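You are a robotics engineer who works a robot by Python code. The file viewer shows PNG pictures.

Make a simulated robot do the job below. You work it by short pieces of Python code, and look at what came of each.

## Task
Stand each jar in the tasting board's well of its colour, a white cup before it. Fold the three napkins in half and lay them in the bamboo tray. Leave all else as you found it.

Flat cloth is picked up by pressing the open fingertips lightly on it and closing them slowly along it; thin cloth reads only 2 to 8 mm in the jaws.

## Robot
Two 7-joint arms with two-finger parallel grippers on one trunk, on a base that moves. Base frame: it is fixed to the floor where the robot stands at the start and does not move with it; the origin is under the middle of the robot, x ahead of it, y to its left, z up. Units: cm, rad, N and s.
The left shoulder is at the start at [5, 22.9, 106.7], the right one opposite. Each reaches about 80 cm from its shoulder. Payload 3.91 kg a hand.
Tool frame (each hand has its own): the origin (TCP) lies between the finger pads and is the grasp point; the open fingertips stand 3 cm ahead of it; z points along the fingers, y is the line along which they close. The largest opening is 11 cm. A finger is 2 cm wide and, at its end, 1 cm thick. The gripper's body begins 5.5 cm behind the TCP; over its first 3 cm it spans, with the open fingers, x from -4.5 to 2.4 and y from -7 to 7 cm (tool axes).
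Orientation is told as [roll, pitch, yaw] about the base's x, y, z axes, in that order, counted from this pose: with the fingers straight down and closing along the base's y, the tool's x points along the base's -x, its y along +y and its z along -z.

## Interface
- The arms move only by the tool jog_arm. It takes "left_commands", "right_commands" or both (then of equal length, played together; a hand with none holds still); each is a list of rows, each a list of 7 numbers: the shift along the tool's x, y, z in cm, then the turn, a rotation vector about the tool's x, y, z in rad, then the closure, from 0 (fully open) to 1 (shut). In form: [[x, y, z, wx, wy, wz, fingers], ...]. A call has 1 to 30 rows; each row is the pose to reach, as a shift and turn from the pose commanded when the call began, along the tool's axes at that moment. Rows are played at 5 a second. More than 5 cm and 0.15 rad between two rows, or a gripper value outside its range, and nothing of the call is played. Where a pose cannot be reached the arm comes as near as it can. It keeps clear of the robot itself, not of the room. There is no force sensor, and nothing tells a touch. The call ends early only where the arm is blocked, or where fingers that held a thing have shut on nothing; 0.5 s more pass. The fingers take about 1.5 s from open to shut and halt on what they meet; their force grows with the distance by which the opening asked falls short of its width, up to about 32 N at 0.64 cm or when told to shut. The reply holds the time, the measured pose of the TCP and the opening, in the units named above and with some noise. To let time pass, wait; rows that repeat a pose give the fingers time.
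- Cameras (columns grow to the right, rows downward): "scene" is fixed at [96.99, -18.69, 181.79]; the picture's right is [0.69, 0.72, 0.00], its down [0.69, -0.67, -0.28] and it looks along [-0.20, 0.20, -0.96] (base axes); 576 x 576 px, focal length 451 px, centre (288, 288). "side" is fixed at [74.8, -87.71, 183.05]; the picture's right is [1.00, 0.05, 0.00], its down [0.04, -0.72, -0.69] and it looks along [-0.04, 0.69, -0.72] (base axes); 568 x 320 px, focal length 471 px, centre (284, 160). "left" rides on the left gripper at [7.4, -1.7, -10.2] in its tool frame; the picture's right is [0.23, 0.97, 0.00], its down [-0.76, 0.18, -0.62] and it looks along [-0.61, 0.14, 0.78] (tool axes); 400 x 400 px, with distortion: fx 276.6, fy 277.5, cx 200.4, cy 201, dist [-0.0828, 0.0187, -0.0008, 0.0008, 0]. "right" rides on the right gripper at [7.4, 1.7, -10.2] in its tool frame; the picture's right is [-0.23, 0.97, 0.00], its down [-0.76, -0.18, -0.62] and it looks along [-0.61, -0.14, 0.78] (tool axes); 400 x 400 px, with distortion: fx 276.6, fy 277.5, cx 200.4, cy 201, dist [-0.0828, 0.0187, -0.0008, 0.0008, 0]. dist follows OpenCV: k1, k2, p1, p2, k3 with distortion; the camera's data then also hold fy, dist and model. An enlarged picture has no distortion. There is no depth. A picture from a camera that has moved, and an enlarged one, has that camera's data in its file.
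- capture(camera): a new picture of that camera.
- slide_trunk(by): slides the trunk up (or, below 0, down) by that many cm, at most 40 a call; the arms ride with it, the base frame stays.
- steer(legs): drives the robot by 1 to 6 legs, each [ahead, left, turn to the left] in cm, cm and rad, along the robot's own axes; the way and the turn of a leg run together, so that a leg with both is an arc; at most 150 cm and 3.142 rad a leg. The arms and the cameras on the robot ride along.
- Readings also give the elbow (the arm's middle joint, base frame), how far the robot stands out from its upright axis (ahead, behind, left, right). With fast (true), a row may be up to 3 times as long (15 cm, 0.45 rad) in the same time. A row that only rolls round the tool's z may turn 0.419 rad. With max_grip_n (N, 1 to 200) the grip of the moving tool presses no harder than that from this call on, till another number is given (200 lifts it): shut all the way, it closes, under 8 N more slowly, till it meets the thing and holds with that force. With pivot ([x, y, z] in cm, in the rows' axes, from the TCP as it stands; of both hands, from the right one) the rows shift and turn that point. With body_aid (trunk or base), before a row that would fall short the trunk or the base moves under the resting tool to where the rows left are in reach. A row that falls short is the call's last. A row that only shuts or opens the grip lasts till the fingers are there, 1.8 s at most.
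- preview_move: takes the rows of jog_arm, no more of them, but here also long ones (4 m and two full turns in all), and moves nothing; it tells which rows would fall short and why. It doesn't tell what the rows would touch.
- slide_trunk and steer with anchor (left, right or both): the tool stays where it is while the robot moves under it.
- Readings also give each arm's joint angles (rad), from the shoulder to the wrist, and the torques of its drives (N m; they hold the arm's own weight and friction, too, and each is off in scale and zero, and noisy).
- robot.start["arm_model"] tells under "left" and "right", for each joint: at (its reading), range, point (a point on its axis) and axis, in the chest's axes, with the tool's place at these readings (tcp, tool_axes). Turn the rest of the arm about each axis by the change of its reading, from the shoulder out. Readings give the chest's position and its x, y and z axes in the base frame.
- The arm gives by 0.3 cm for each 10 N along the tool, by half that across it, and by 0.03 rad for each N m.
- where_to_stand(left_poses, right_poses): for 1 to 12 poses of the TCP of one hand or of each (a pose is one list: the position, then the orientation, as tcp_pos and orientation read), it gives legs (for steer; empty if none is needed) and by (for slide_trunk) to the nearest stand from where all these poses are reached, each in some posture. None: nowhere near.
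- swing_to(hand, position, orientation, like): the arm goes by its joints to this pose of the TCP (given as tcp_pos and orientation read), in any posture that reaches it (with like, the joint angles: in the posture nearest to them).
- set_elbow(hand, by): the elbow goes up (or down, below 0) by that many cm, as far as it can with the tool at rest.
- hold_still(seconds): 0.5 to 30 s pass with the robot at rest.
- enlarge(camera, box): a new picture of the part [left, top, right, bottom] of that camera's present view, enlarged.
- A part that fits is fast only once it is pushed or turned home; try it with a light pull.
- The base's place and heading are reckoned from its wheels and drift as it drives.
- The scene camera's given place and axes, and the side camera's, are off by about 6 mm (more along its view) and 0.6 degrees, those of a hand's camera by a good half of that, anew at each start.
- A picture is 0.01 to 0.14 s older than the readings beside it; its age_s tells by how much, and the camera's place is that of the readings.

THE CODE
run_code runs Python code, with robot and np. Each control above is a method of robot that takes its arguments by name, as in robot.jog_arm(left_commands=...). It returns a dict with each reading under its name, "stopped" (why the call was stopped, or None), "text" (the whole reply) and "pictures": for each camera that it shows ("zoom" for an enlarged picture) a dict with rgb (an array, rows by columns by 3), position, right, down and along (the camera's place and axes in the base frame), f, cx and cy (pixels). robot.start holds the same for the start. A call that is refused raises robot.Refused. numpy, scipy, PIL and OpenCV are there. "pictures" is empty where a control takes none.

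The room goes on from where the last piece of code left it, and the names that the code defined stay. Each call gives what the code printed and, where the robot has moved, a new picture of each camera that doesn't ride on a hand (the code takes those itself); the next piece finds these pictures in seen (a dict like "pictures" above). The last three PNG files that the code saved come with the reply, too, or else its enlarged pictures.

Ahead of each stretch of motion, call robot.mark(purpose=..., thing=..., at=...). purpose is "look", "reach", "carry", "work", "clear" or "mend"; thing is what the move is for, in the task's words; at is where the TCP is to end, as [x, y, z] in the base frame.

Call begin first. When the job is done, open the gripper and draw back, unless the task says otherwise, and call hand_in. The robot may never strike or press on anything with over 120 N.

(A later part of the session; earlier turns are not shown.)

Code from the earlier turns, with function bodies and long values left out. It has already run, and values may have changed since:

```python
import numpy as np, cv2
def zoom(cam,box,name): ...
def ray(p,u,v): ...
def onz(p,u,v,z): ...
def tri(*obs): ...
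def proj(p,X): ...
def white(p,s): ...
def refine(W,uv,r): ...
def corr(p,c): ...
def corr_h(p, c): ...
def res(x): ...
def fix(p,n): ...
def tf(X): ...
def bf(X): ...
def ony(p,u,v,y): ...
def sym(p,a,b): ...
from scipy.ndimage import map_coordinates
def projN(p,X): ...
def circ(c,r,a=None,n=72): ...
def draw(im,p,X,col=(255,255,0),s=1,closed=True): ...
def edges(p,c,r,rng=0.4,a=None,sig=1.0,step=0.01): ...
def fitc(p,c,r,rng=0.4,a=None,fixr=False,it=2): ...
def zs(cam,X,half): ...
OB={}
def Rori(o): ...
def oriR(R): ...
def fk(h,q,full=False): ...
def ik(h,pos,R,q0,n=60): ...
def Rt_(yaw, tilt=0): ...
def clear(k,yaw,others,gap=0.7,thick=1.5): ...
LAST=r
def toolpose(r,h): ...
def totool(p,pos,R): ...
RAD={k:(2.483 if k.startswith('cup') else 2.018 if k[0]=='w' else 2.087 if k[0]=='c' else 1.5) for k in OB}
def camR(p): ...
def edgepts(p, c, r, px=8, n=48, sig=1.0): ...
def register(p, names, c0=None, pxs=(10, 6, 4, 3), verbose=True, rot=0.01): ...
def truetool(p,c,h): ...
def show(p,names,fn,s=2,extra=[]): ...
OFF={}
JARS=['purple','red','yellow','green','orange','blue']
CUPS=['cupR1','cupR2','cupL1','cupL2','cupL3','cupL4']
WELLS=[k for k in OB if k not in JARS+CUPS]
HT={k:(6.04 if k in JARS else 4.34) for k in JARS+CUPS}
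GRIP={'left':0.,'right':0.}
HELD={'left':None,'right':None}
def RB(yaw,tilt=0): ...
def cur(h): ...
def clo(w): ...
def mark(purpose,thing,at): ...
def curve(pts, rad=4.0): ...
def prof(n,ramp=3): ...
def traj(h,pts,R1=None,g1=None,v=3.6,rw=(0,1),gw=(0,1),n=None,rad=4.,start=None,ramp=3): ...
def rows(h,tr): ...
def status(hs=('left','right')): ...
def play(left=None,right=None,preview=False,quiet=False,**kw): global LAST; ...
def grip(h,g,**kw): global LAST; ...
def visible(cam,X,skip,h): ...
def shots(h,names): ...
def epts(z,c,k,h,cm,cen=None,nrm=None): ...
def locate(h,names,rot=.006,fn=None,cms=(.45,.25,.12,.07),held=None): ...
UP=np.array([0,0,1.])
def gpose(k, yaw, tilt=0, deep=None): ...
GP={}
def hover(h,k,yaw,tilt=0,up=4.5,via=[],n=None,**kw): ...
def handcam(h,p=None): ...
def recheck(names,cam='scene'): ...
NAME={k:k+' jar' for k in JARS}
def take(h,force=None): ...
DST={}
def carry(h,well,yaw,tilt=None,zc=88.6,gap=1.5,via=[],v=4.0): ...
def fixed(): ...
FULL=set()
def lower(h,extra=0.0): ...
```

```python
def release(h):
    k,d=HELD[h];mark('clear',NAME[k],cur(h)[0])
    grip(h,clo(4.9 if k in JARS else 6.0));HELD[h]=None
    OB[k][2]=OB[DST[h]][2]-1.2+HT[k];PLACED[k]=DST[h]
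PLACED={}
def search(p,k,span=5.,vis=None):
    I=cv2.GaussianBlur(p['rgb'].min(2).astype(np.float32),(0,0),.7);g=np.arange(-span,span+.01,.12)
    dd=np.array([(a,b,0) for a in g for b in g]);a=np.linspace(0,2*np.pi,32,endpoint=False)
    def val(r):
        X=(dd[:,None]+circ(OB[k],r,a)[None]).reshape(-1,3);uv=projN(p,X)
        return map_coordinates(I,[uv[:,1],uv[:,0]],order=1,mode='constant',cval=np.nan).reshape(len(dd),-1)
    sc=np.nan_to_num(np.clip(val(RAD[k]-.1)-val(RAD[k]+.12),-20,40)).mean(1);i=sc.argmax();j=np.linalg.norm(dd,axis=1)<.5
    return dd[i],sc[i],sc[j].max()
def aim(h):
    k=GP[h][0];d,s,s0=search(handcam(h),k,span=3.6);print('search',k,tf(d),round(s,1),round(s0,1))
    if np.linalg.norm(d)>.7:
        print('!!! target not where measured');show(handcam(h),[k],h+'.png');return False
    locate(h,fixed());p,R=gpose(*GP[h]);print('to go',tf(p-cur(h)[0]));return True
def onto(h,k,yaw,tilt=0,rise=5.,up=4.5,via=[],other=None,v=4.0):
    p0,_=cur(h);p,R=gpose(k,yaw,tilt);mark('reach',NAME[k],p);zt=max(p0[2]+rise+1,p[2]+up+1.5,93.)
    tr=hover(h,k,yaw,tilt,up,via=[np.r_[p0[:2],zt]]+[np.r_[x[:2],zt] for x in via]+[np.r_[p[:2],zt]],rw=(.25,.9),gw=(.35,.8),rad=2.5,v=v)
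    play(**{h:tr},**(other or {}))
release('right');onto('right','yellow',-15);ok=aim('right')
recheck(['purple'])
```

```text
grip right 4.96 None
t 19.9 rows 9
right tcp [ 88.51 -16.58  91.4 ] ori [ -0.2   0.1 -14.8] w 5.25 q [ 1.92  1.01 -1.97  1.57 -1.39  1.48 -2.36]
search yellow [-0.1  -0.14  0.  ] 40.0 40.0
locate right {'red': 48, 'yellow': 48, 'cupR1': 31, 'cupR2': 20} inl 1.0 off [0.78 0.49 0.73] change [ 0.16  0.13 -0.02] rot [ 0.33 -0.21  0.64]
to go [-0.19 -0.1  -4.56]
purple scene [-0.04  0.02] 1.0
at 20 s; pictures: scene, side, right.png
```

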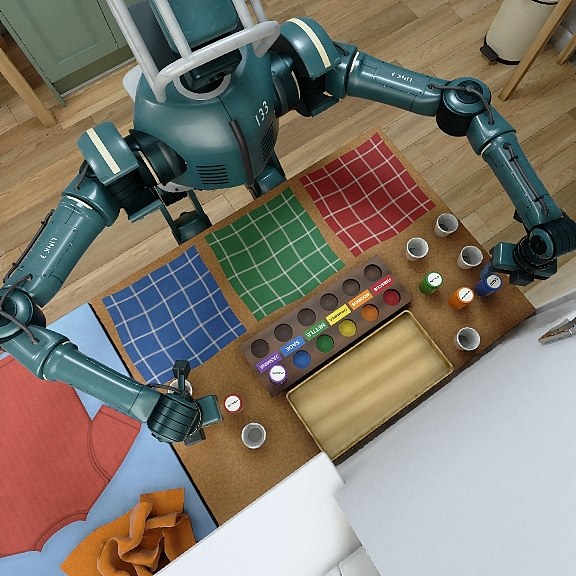

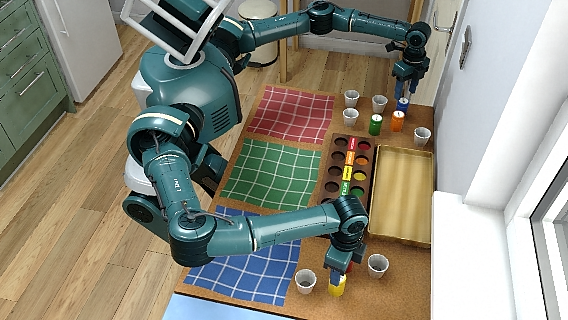

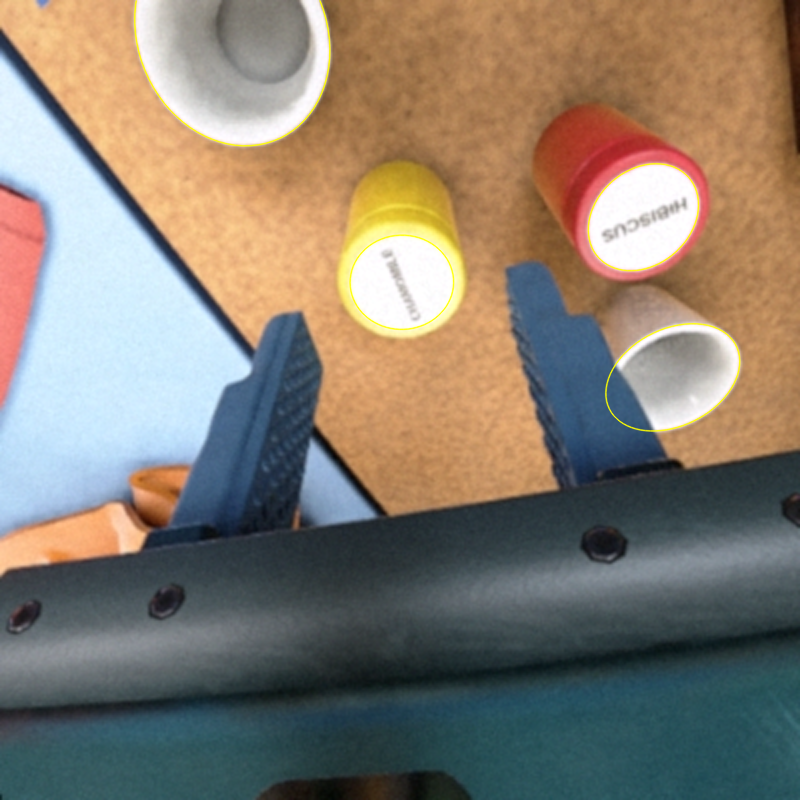

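```python
def update(names,cam='scene'):
    for k in names:
        z=zs(cam,OB[k],48 if cam=='scene' else 27)
        c,rr,q=fitc(z,OB[k],RAD[k],0.2,fixr=True)
        print(k,'vs well',(tf(c)-tf(OB[PLACED[k]]))[:2] if k in PLACED else '',round(q,2))
        if q>.8: OB[k]=c
update(['purple'])
take('right')
if 3.4<LAST['right_width']<3.9:
    carry('right','wyellow',0,zc=88.2)
    locate('right',fixed(),held='yellow');print(tf(OB['yellow'])-tf(OB['wyellow']))
```

```text
purple vs well [-0.03  0.02] 1.0
t 21.0 rows 4
right tcp [ 88.42 -16.47  86.76] ori [  0.2   0.1 -14.8] w 5.25 q [ 1.83  1.02 -1.98  1.58 -1.44  1.38 -2.35]
grip right 3.74 None
('yellow', array([-0.04, -0.04,  0.24]))
t 26.6 rows 15
right tcp [90.03 20.04 90.  ] ori [-0.1  0.1 -0.2] w 3.74 q [ 1.78  0.1  -1.85  1.25 -1.28  1.4  -2.04]
locate right {'wblue': 43, 'wgreen': 15, 'worange': 16, 'cgreen': 39, 'cyellow': 22} inl 0.7 off [ 0.26 -0.07  1.3 ] change [-0.52 -0.57  0.57] rot [ 2.73 -1.09  0.4 ]
 held yellow 48 inl 1.0 in tool [-0.04  0.01  0.32] at [89.66 19.4  90.25]
[-0.22 -0.57  7.94]
at 27 s; pictures: scene, side, right.png
```

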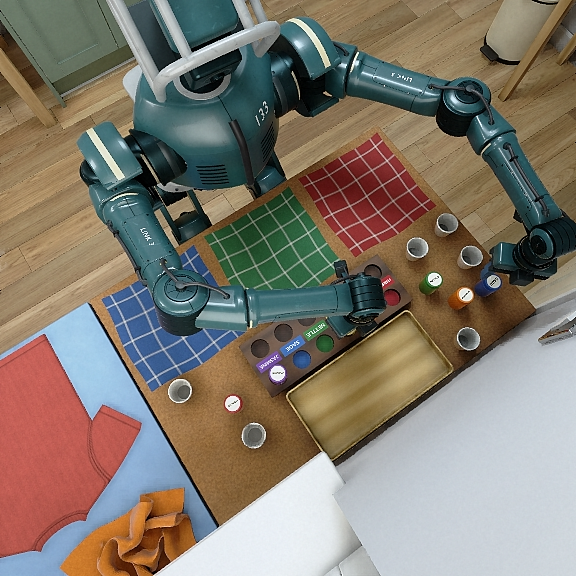

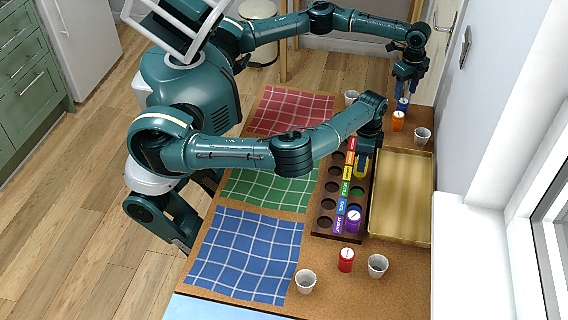

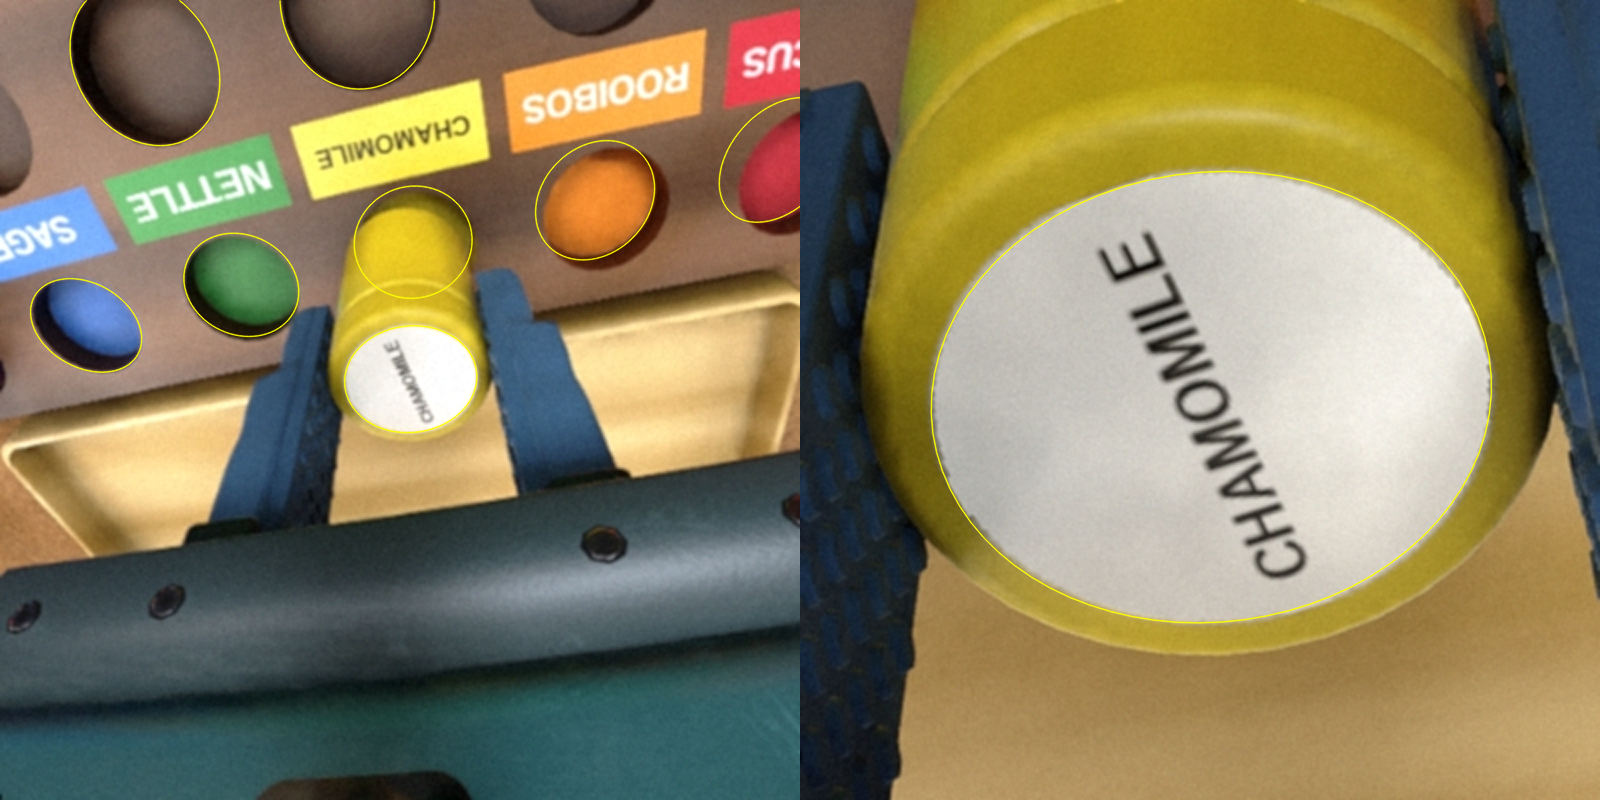

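```python
def edgepts2(p,c,r,px,pol,n=48,sig=1.2):
    if '_I' not in p: raise KeyError
    I=p['_I'];a=np.linspace(0,2*np.pi,n,endpoint=False)
    uv=projN(p,circ(c,r,a));t=projN(p,circ(c,r,a+.01))-uv;t/=np.linalg.norm(t,axis=1)[:,None];nn=np.c_[t[:,1],-t[:,0]]
    nn*=np.sign(((uv-uv.mean(0))*nn).sum(1))[:,None]
    ss=np.arange(-px,px+.01,.25);out=[]
    for i in range(n):
        q=uv[i]+ss[:,None]*nn[i];ok=(q.min(1)>1)&(q[:,0]<I.shape[1]-2)&(q[:,1]<I.shape[0]-2)
        if ok.mean()<.7: continue
        q=q[ok];g=pol*np.gradient(map_coordinates(I,[q[:,1],q[:,0]],order=3,prefilter=False))*4;j=g.argmax()
        if 0<j<len(q)-1 and g[j]>1.3: out.append([*q[j],*nn[i],a[i]])
    return np.array(out).reshape(-1,5)
def epts(z,c,k,h,cm,cen=None,nrm=None):
    if '_I' not in z: z['_I']=cv2.GaussianBlur(z['rgb'].min(2).astype(np.float32),(0,0),1.3)
    q=corr_h(z,c);cen=OB[k] if cen is None else cen
    dist=np.linalg.norm(cen-q['position']);px=max(2.5,cm*z['f']/dist)
    e=edgepts2(q,cen,RAD[k],px,1 if k in WELLS else -1)
    if len(e)==0: return e,dist
    return e[visible(q['position'],circ(cen,RAD[k],e[:,4]),k,h)],dist
locate.__defaults__=(.006,None,(.7,.4,.2,.12,.07),None)
OFF['right']=np.array([.6,.2,.72]);p,R=cur('right');OB['yellow']=p+R@HELD['right'][1]
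locate('right',fixed(),held='yellow');print(tf(OB['yellow'])-tf(OB['wyellow']))
```

```text
locate right {'wblue': 48, 'wgreen': 43, 'wyellow': 21, 'worange': 48, 'wred': 24, 'cgreen': 39, 'cyellow': 25} inl 0.98 off [0.46 0.19 0.68] change [-0.14 -0.01 -0.04] rot [0.31 0.32 0.45]
 held yellow 48 inl 1.0 in tool [-0.04 -0.01  0.33] at [89.8  19.67 89.62]
[-0.08 -0.3   7.31]
at 27 s; pictures: right.png
```

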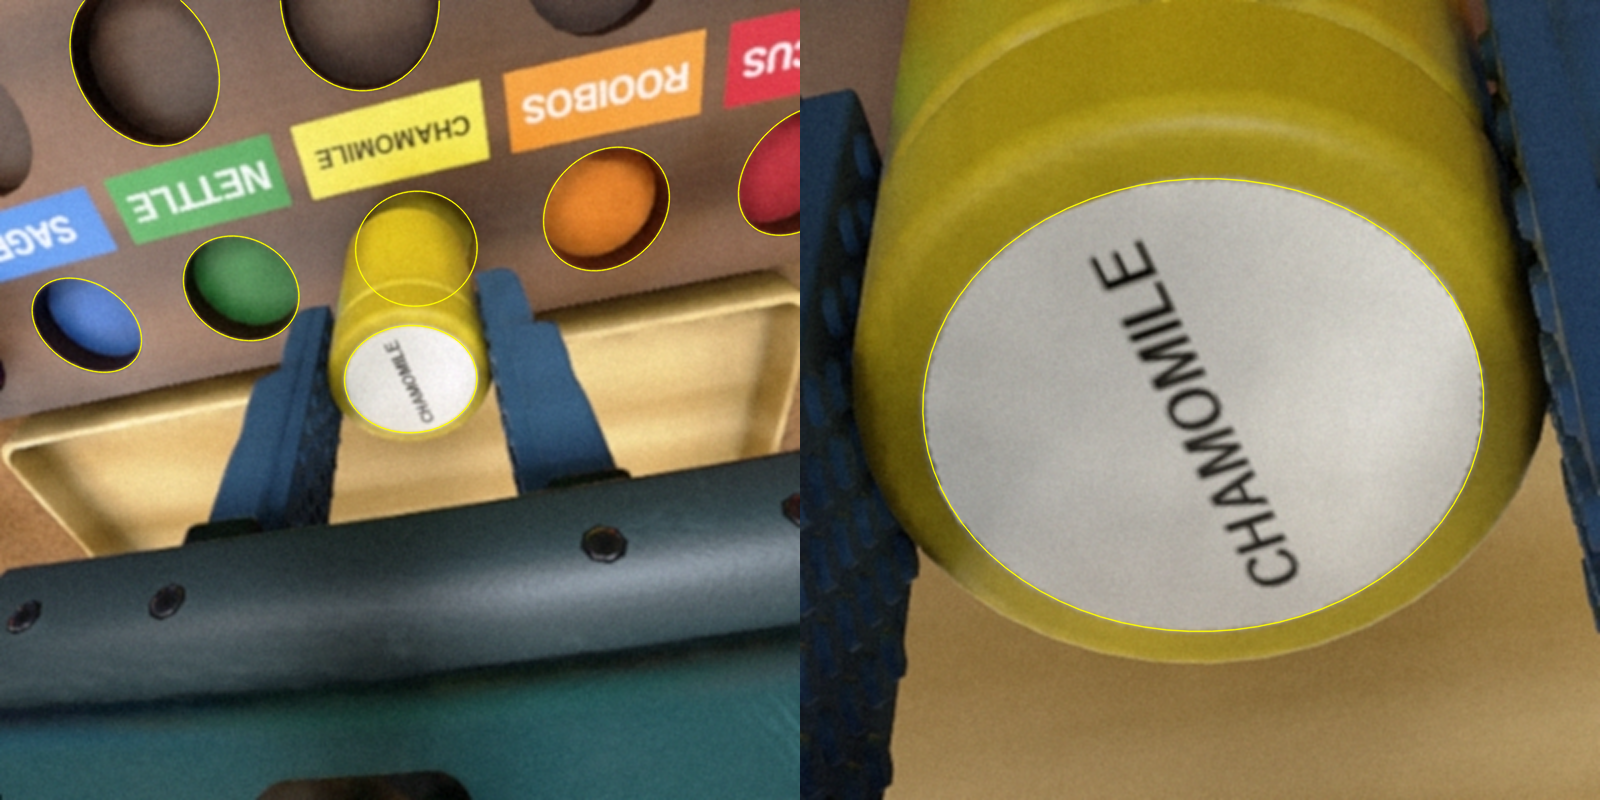

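```python
def seated(h):
    k=HELD[h][0];e=tf(OB[k])-tf(OB[DST[h]])-UP*(HT[k]-1.2);return abs(e[2])<.3 and np.linalg.norm(e[:2])<(.2 if k in JARS else .3)
lower('right',.04)
if seated('right'):
    release('right');onto('right','red',0,15);ok=aim('right');update(['yellow'])
```

```text
t 28.3 rows 6
right tcp [89.82 20.   87.6 ] ori [-0.1  0.1 -0.2] w 3.74 q [ 1.75  0.09 -1.87  1.24 -1.31  1.37 -2.04]
locate right {'wblue': 38, 'wgreen': 34, 'worange': 45, 'cgreen': 39, 'cyellow': 25} inl 0.99 off [0.48 0.18 0.69] change [ 0.02 -0.    0.01] rot [0.34 0.28 0.48]
 held yellow 48 inl 1.0 in tool [-0.04 -0.01  0.33] at [89.87 19.98 87.28]
seat [-0.01  0.01  0.13] slip [-0.  0.  0.]
grip right 4.92 None
t 31.6 rows 12
right tcp [89.25 -9.78 91.21] ori [ -0.1 -15.    0.2] w 5.22 q [ 1.94  0.99 -1.97  1.82 -1.59  1.25 -2.31]
search red [-0.2  -0.28  0.  ] 40.0 40.0
locate right {'purple': 22, 'red': 48, 'cupR2': 48} inl 0.99 off [0.67 0.51 0.66] change [ 0.2   0.32 -0.03] rot [-0.55 -0.16  0.83]
to go [-0.11 -0.34 -4.41]
yellow vs well [-0.1   0.03] 1.0
at 32 s; pictures: scene, side, right.png
```

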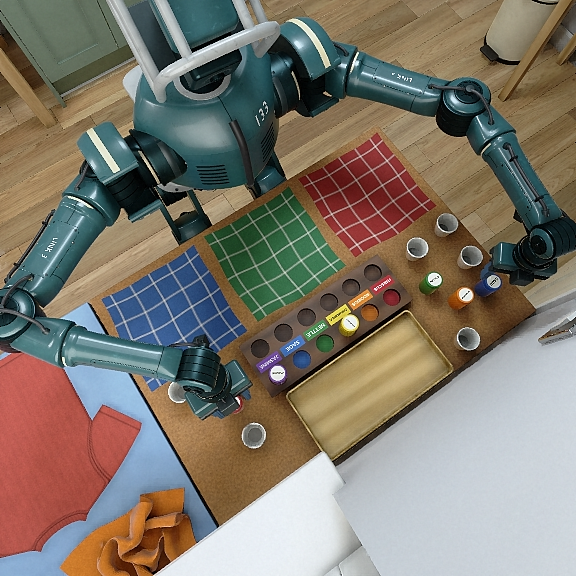

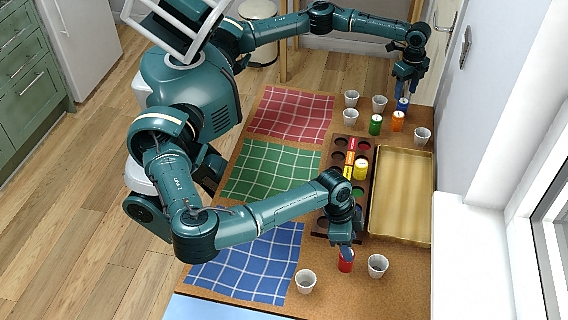

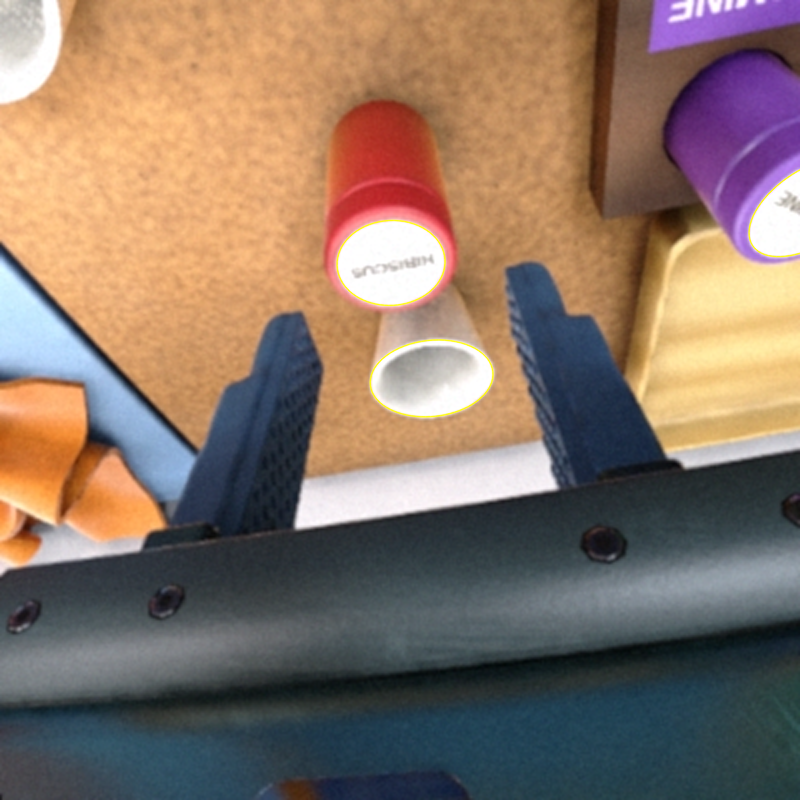

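```python
p,R=gpose('red',0,15);p2=p-OB['red']+OB['wred']+UP*(HT['red']-1.2);R2=RB(15,15)
t=robot.preview_move(right_commands=rows('right',[(p,R,.5),(p+8.5*UP,R,.5),(p2+8.5*UP,R2,.5),(p2,R2,.5)]))['text'];print(t)
if 'every row' in t:
    take('right')
    if 3.4<LAST['right_width']<3.9:
        carry('right','wred',15,zc=88.2)
        OFF['right']+=np.array([-.25,-.35,0]);p,R=cur('right');OB['red']=p+R@HELD['right'][1]
        locate('right',fixed(),held='red');print(tf(OB['red'])-tf(OB['wred']))
```

```text
every row is in reach
t 32.9 rows 4
right tcp [89.35 -9.73 86.79] ori [ -0.2 -15.   -0.2] w 5.22 q [ 1.85  0.99 -2.    1.83 -1.68  1.17 -2.28]
grip right 3.74 None
('red', array([-0.29, -0.03,  0.35]))
t 38.5 rows 17
right tcp [89.42 32.38 90.26] ori [  0.3 -14.8  15. ] w 3.74 q [ 1.77 -0.18 -1.82  1.12 -1.49  1.27 -2.09]
locate right {'green': 39, 'worange': 48, 'wred': 20} inl 0.98 off [0.31 0.09 0.67] change [-0.11 -0.06  0.01] rot [0.09 0.24 0.38]
 held red 48 inl 1.0 in tool [-0.3  -0.04  0.47] at [89.54 31.98 89.9 ]
[-0.33 -0.49  7.59]
at 38 s; pictures: scene, side, right.png
```

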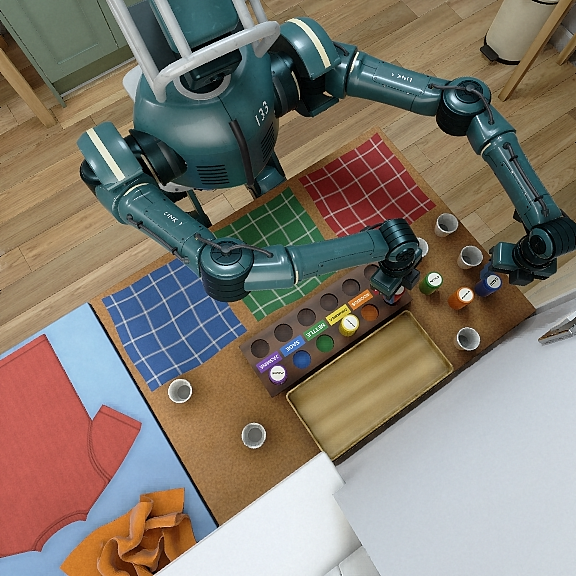

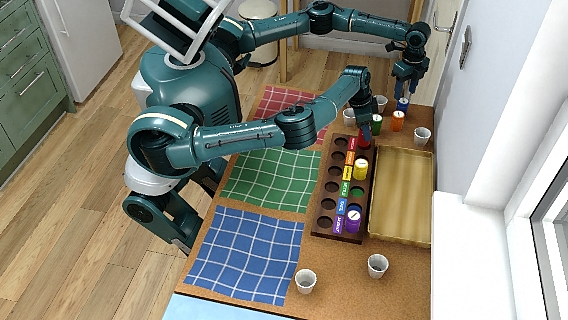

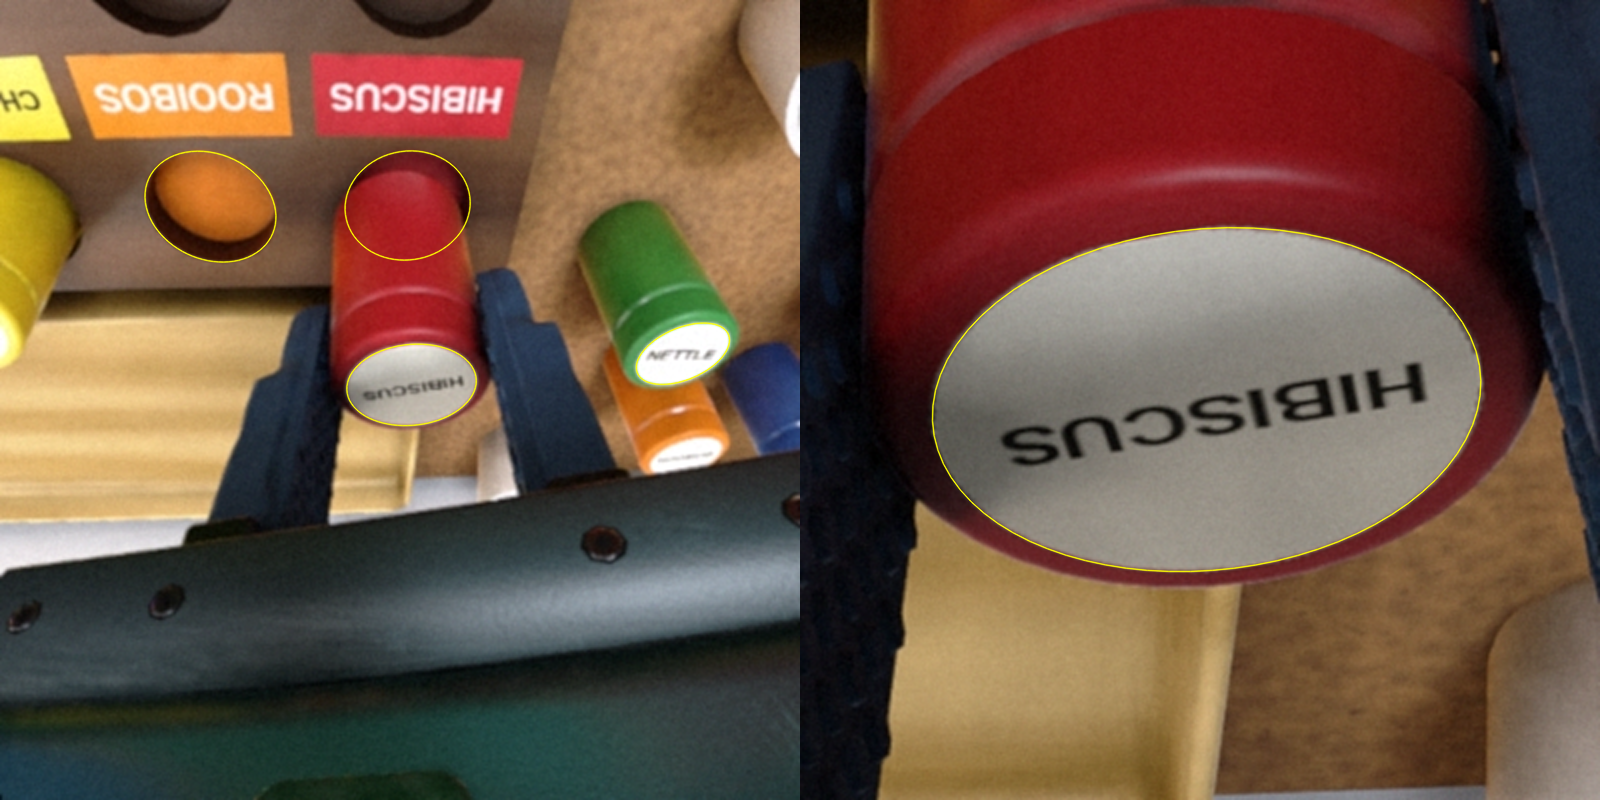

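```python
lower('right',.04)
if seated('right'):
    release('right');OFF['right']=np.array([.55,.3,.7]);onto('right','cupR1',-55,0,up=4.0,v=4.5);ok=aim('right');update(['red']);ok=aim('left')
```

```text
t 39.9 rows 6
right tcp [89.5  32.41 87.69] ori [  0.2 -14.9  15. ] w 3.74 q [ 1.72 -0.21 -1.85  1.08 -1.52  1.23 -2.09]
locate right {'green': 33, 'worange': 48, 'corange': 17, 'cred': 17} inl 0.94 off [0.34 0.08 0.65] change [ 0.02 -0.01 -0.02] rot [0.19 0.41 0.48]
 held red 48 inl 1.0 in tool [-0.31 -0.04  0.48] at [89.94 32.47 87.29]
seat [0.07 0.01 0.14] slip [-0.    0.    0.01]
grip right 4.96 None
t 44.5 rows 18
right tcp [ 81.12 -17.63  89.7 ] ori [  0.1  -0.  -55.2] w 6.44 q [ 2.01  1.24 -2.05  1.89 -1.46  1.47 -1.56]
search cupR1 [-0.33 -0.18  0.  ] 40.0 40.0
locate right {'cupR1': 48} inl 1.0 off [0.89 0.46 0.71] change [0.34 0.16 0.01] rot [ 0.14 -0.05  0.15]
to go [-0.25 -0.21 -3.83]
red vs well [-0.06  0.11] 1.0
search blue [0. 0. 0.] 40.0 40.0
locate left {'blue': 48, 'cupL3': 28} inl 1.0 off [0.42 0.   0.51] change [ 0.01 -0.03 -0.03] rot [-0.33  0.41  0.75]
to go [ 0.2   0.02 -5.  ]
at 45 s; pictures: scene, side, right.png, left.png
```

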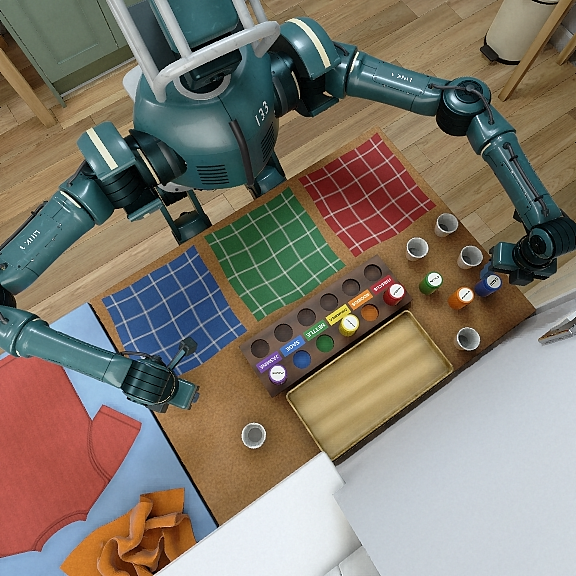

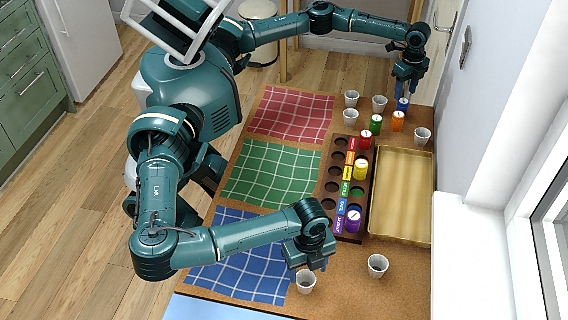

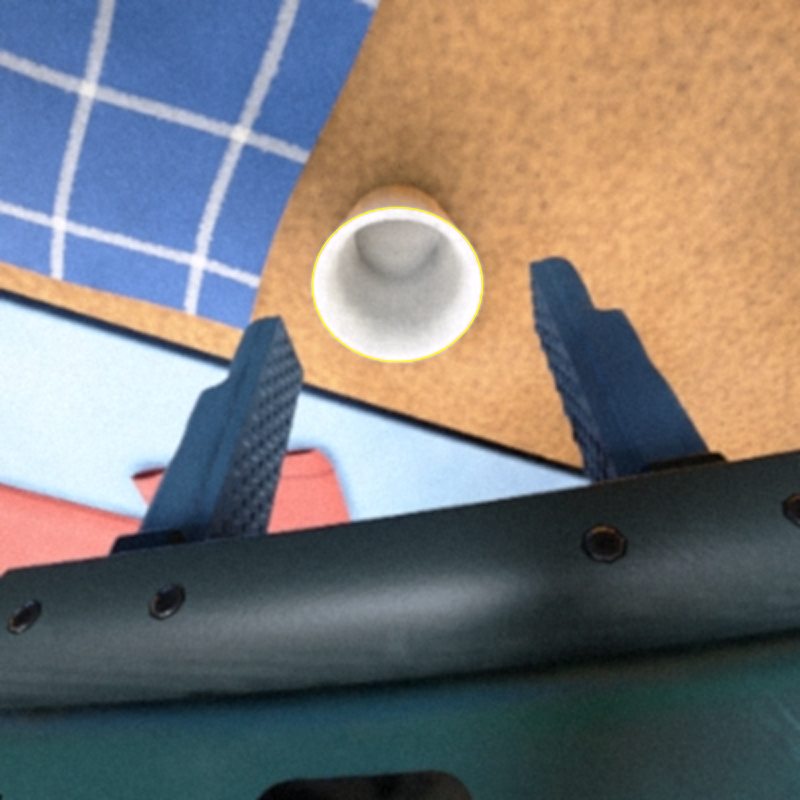

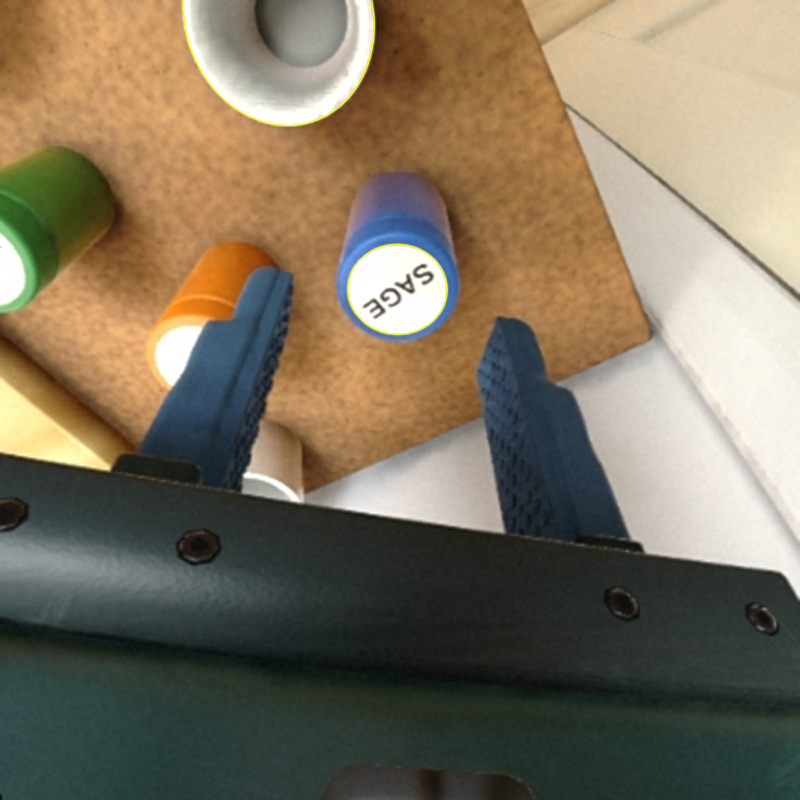

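```python
take('left')
if 3.4<LAST['left_width']<3.9:
    carry('left','wblue',-45,zc=88.2,v=4.4)
    locate('left',fixed(),held='blue');print(tf(OB['blue'])-tf(OB['wblue']))
```

```text
t 45.8 rows 5
left tcp [100.04  51.8   86.83] ori [  0.1   0.1 -45.1] w 5.33 q [ 1.59  0.61 -1.67  0.86  1.64 -1.51 -0.54]
grip left 3.74 None
('blue', array([ 0.03, -0.03,  0.32]))
t 52.2 rows 16
left tcp [90.06  7.43 90.3 ] ori [  0.1  -0.2 -44.6] w 3.74 q [ 1.67 -0.2  -1.67  0.88  1.72 -1.54  0.29]
locate left {'wblue': 21, 'wgreen': 48, 'cpurple': 48, 'cblue': 30} inl 1.0 off [0.81 0.22 0.58] change [0.39 0.22 0.07] rot [0.04 0.05 0.55]
 held blue 48 inl 1.0 in tool [-0.05 -0.01  0.43] at [90.44  7.67 89.95]
[0.53 0.2  7.64]
at 52 s; pictures: scene, side, left.png
```

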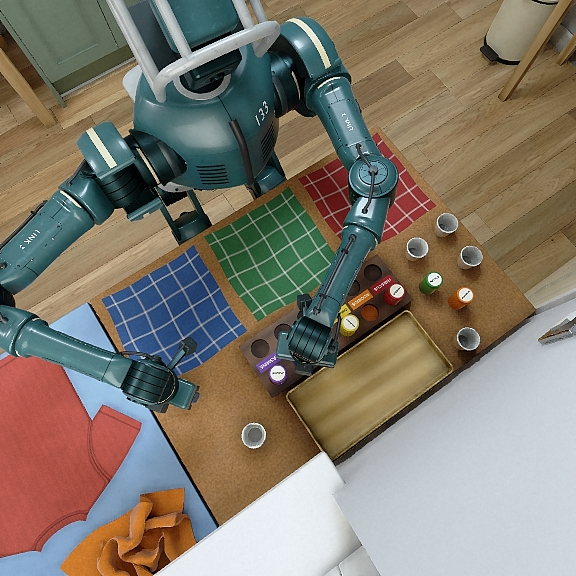

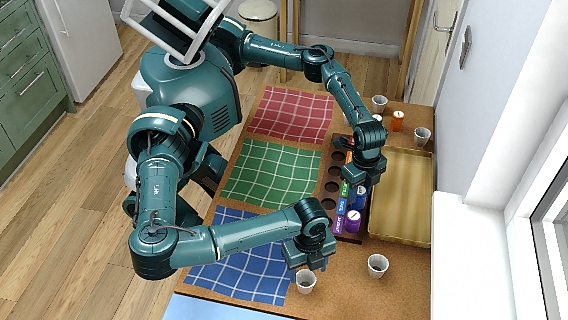

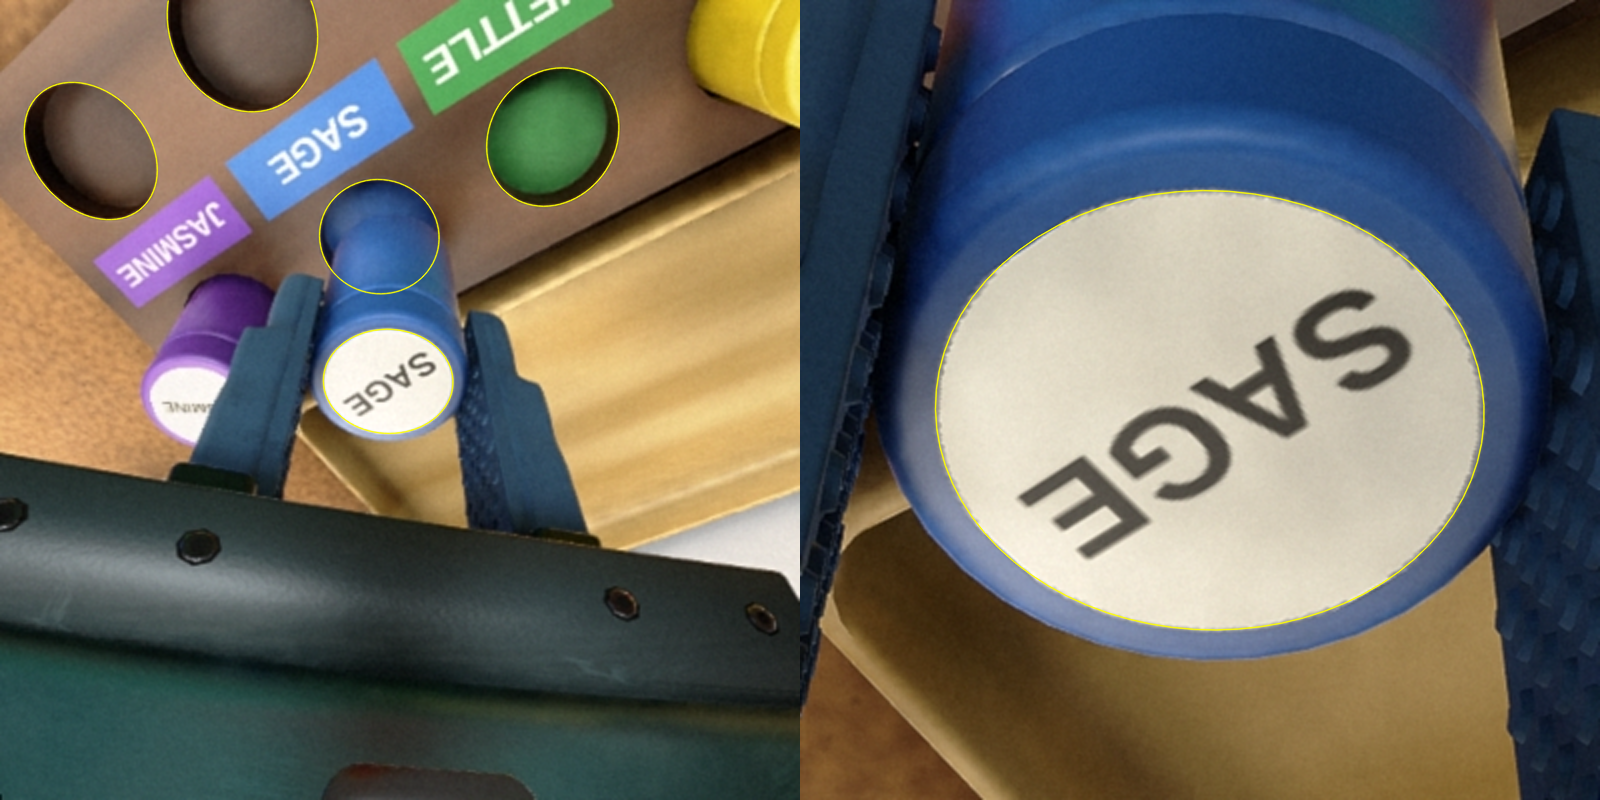

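```python
lower('left',.04)
if seated('left'):
    release('left');OFF['left']=np.array([.55,.05,.53]);onto('left','green',-35,0,v=4.4);ok=aim('left');update(['blue'])
```

```text
t 53.8 rows 6
left tcp [89.87  7.5  87.74] ori [  0.1  -0.2 -44.9] w 3.74 q [ 1.62 -0.2  -1.69  0.91  1.68 -1.5   0.31]
locate left {'wgreen': 48, 'cpurple': 43, 'cblue': 34} inl 1.0 off [0.81 0.24 0.59] change [0.   0.02 0.  ] rot [0.06 0.05 0.42]
 held blue 48 inl 1.0 in tool [-0.06 -0.    0.43] at [89.91  7.47 87.31]
seat [0.01 0.01 0.16] slip [-0.01  0.    0.01]
grip left 4.92 None
t 57.3 rows 13
left tcp [92.25 41.45 91.18] ori [ -0.3  -0.2 -34.7] w 5.22 q [ 1.72  0.72 -1.7   1.45  1.69 -1.55  0.12]
search green [-0.12 -0.02  0.  ] 40.0 40.0
locate left {'red': 42, 'green': 48, 'cupL2': 13, 'cupL3': 30} inl 0.7 off [ 0.49 -0.05  0.4 ] change [-0.06 -0.1  -0.13] rot [ 0.3  -0.84  0.43]
to go [ 0.15  0.02 -4.22]
blue vs well [-0.01  0.03] 1.0
at 57 s; pictures: scene, side, left.png
```

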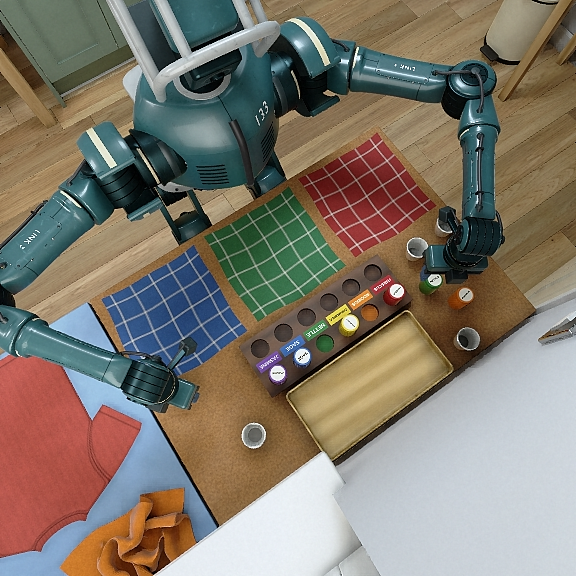

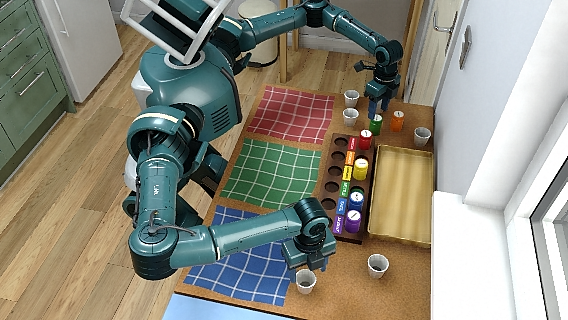

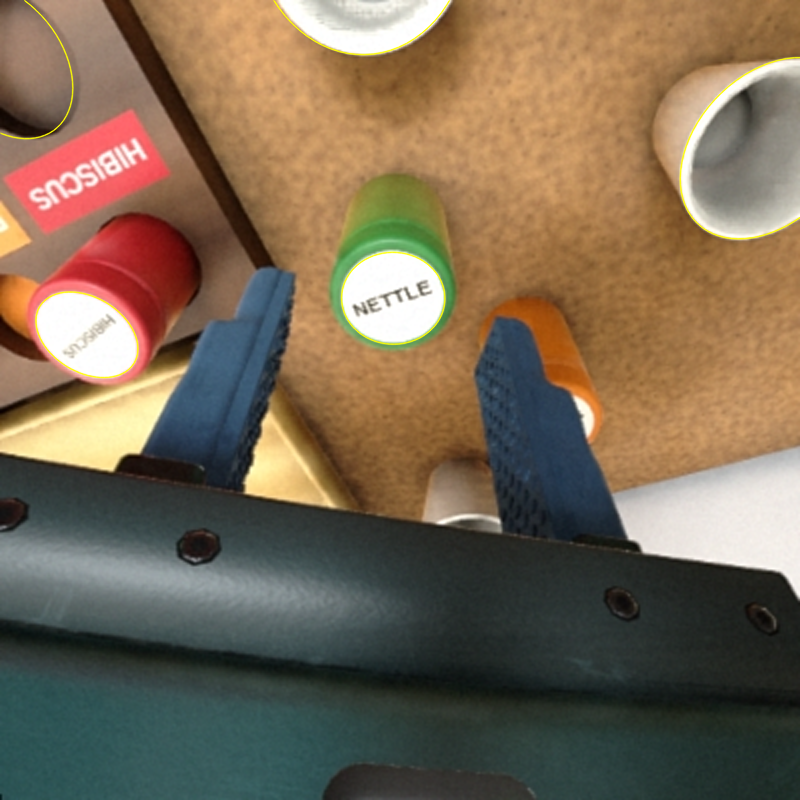

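```python
def meas3(k):
    o=[]
    for cam in('scene','side'):
        z=zs(cam,OB[k],48 if cam=='scene' else 27);c,rr,q=fitc(z,OB[k],RAD[k],0.3);o.append((z,*proj(z,c)));print('  ',cam,round(rr,3),round(q,2),end='')
    X,e=tri(*o);print('  ',k,tf(X),np.array(e));return X
for k in('purple','blue','yellow','red'):
    X=meas3(k)
X=meas3('cupL4');X=meas3('cupR2');X=meas3('cgreen')
```

```text
scene 1.504 1.0   side 1.504 1.0   purple [89.92  1.23 87.32] [0.02 0.02]
   scene 1.503 1.0   side 1.506 1.0   blue [89.93  7.48 87.31] [0.02 0.02]
   scene 1.502 1.0   side 1.504 1.0   yellow [89.82 19.97 87.31] [0.02 0.02]
   scene 1.503 1.0   side 1.507 1.0   red [89.85 32.5  87.32] [0.02 0.02]
   scene 2.48 1.0   side 2.474 0.99   cupL4 [106.83  39.59  84.76] [0.02 0.02]
   scene 2.483 1.0   side 2.482 1.0   cupR2 [97.35 -9.7  84.78] [0.01 0.01]
   scene 2.087 1.0   side 2.085 1.0   cgreen [82.77 13.7  82.32] [0.01 0.01]
at 57 s; pictures: 247_zoom.png, 248_zoom.png, 249_zoom.png
```

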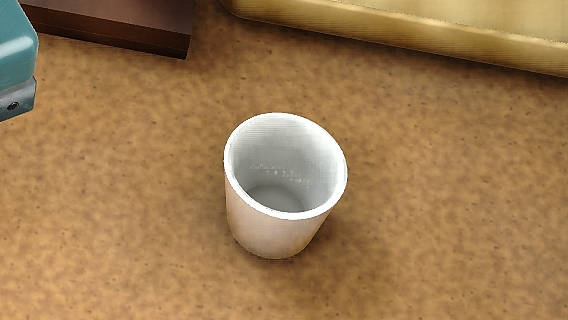

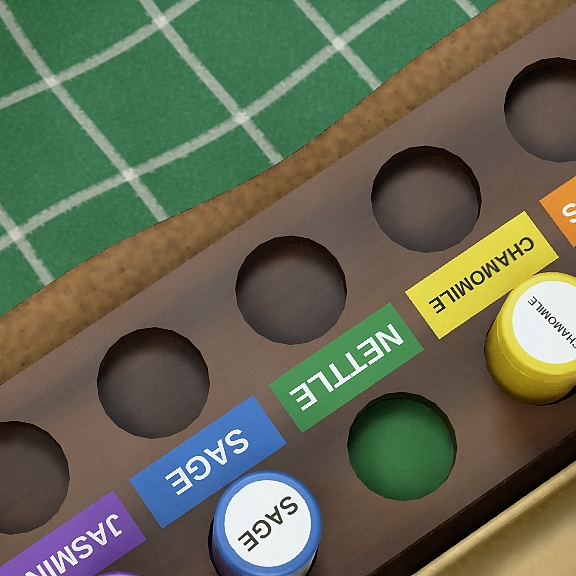

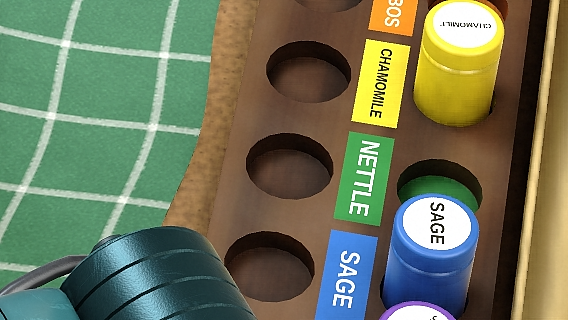

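```python
for k in JARS: HT[k]=6.2
for k in CUPS: HT[k]=4.48;OB[k][2]=84.8
for k in PLACED: OB[k][2]=87.31
update(list(PLACED));ZT=80.32
if aim('left'):
    take('left')
    if 3.4<LAST['left_width']<3.9:
        carry('left','wgreen',-40,zc=88.3,v=4.4)
        OFF['left']+=np.array([.2,.15,0]);p,R=cur('left');OB['green']=p+R@HELD['left'][1]
        locate('left',fixed(),held='green');print(tf(OB['green'])-tf(OB['wgreen']))
```

```text
purple vs well [-0.02  0.02] 1.0
yellow vs well [-0.08 -0.01] 1.0
red vs well [-0.04  0.05] 1.0
blue vs well [0.01 0.02] 1.0
search green [-0.24 -0.04  0.  ] 40.0 40.0
locate left {'red': 35, 'green': 48, 'cupL2': 15, 'cupL3': 30, 'cred': 24} inl 0.92 off [ 0.56 -0.01  0.5 ] change [0.08 0.04 0.1 ] rot [-0.1   0.18  0.37]
to go [ 0.08 -0.03 -4.32]
t 58.4 rows 4
left tcp [92.41 41.37 86.84] ori [  0.2   0.3 -35.2] w 5.22 q [ 1.64  0.71 -1.72  1.45  1.63 -1.48  0.12]
grip left 3.74 None
('green', array([ 0.06, -0.01,  0.32]))
t 63.7 rows 12
left tcp [90.02 13.73 90.4 ] ori [  0.   -0.1 -39.9] w 3.74 q [ 1.69  0.02 -1.68  1.15  1.72 -1.52  0.42]
locate left {'yellow': 48, 'wgreen': 22, 'worange': 27, 'cblue': 48, 'cgreen': 29} inl 0.98 off [0.74 0.18 0.59] change [-0.03  0.03  0.09] rot [0.05 0.06 0.47]
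 held green 48 inl 1.0 in tool [-0.01  0.03  0.44] at [90.18 13.95 90.05]
[0.29 0.23 7.74]
at 64 s; pictures: scene, side, left.png
```

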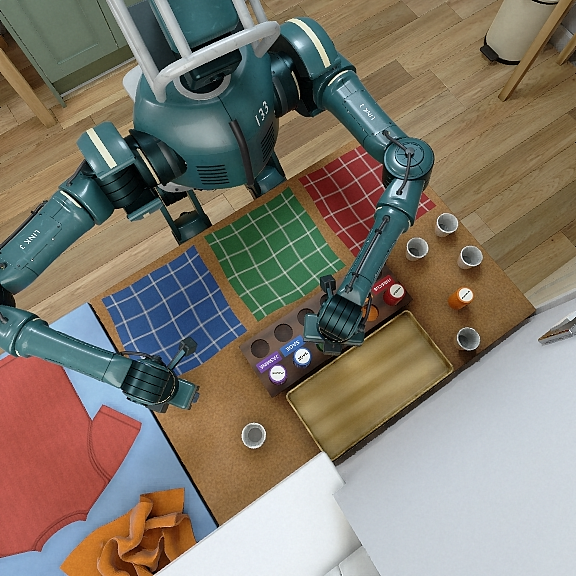

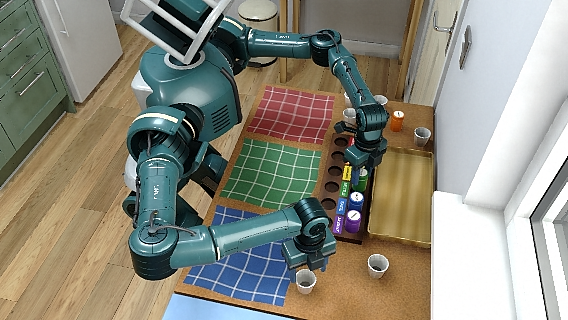

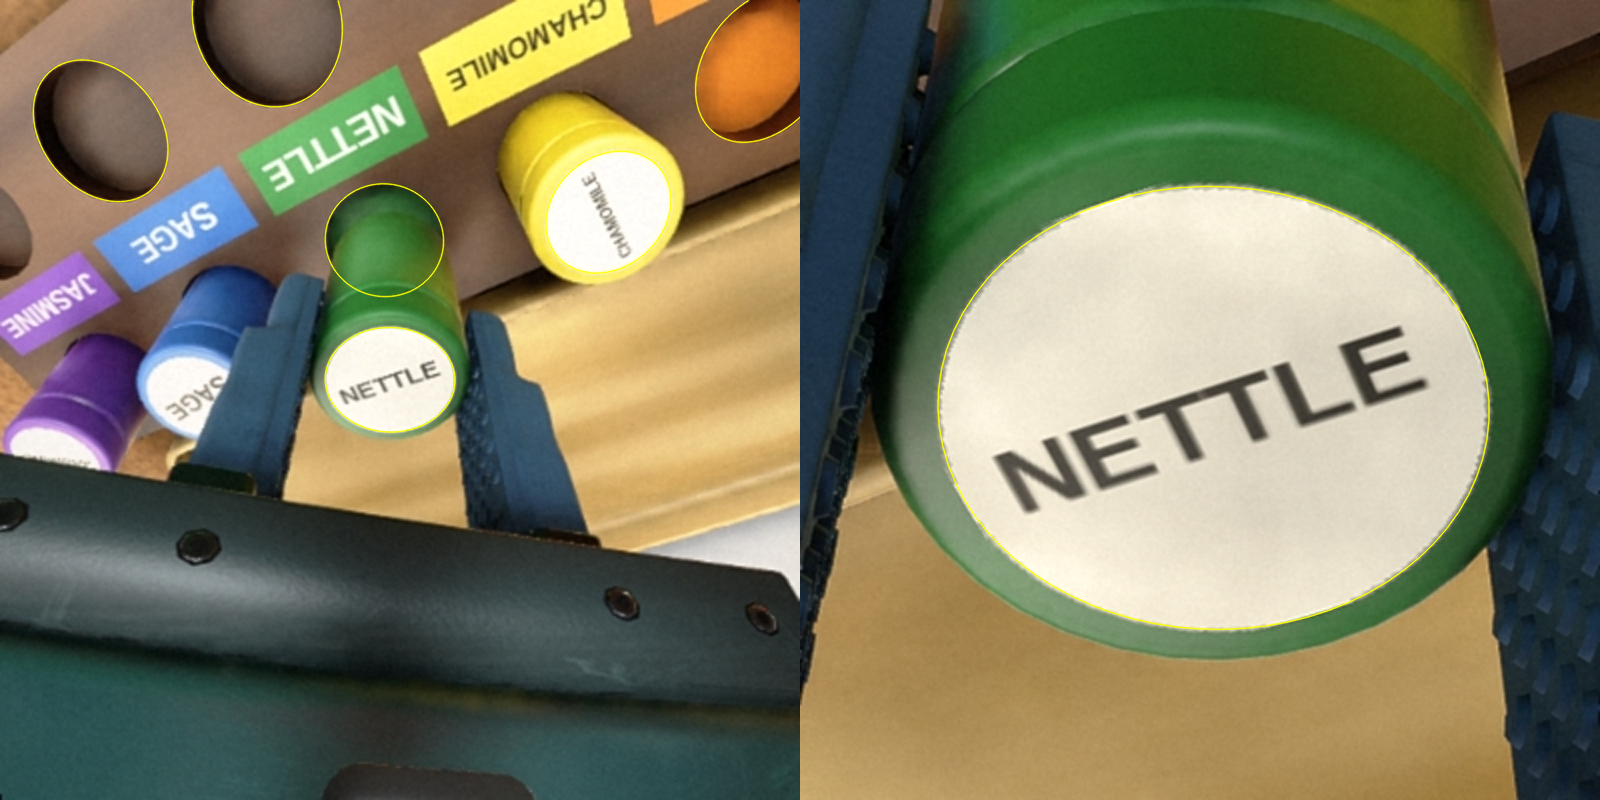

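```python
lower('left',.05)
if seated('left'):
    release('left');OFF['left']=np.array([.5,.02,.52]);onto('left','orange',-40,0,v=4.4);ok=aim('left');update(['green'])
```

```text
t 65.3 rows 6
left tcp [89.81 13.63 87.79] ori [ -0.1  -0.1 -40. ] w 3.74 q [ 1.66  0.02 -1.73  1.16  1.71 -1.46  0.43]
locate left {'yellow': 48, 'worange': 18, 'cblue': 48, 'cgreen': 31} inl 0.99 off [0.76 0.18 0.61] change [ 0.02 -0.    0.02] rot [0.13 0.01 0.47]
 held green 48 inl 1.0 in tool [-0.01  0.03  0.44] at [89.85 13.65 87.37]
seat [-0.05 -0.07  0.06] slip [ 0.  0. -0.]
grip left 4.96 None
t 68.6 rows 12
left tcp [98.88 44.77 91.26] ori [ -0.2   0.  -40.1] w 5.25 q [ 1.7   0.57 -1.71  1.03  1.7  -1.56 -0.25]
search orange [-0.12 -0.02  0.  ] 40.0 40.0
locate left {'orange': 48, 'cupL4': 28} inl 0.97 off [0.44 0.04 0.59] change [-0.06  0.02  0.07] rot [-0.02 -0.08  0.33]
to go [ 0.1  -0.08 -4.5 ]
green vs well [-0.06 -0.09] 1.0
at 69 s; pictures: scene, side, left.png
```

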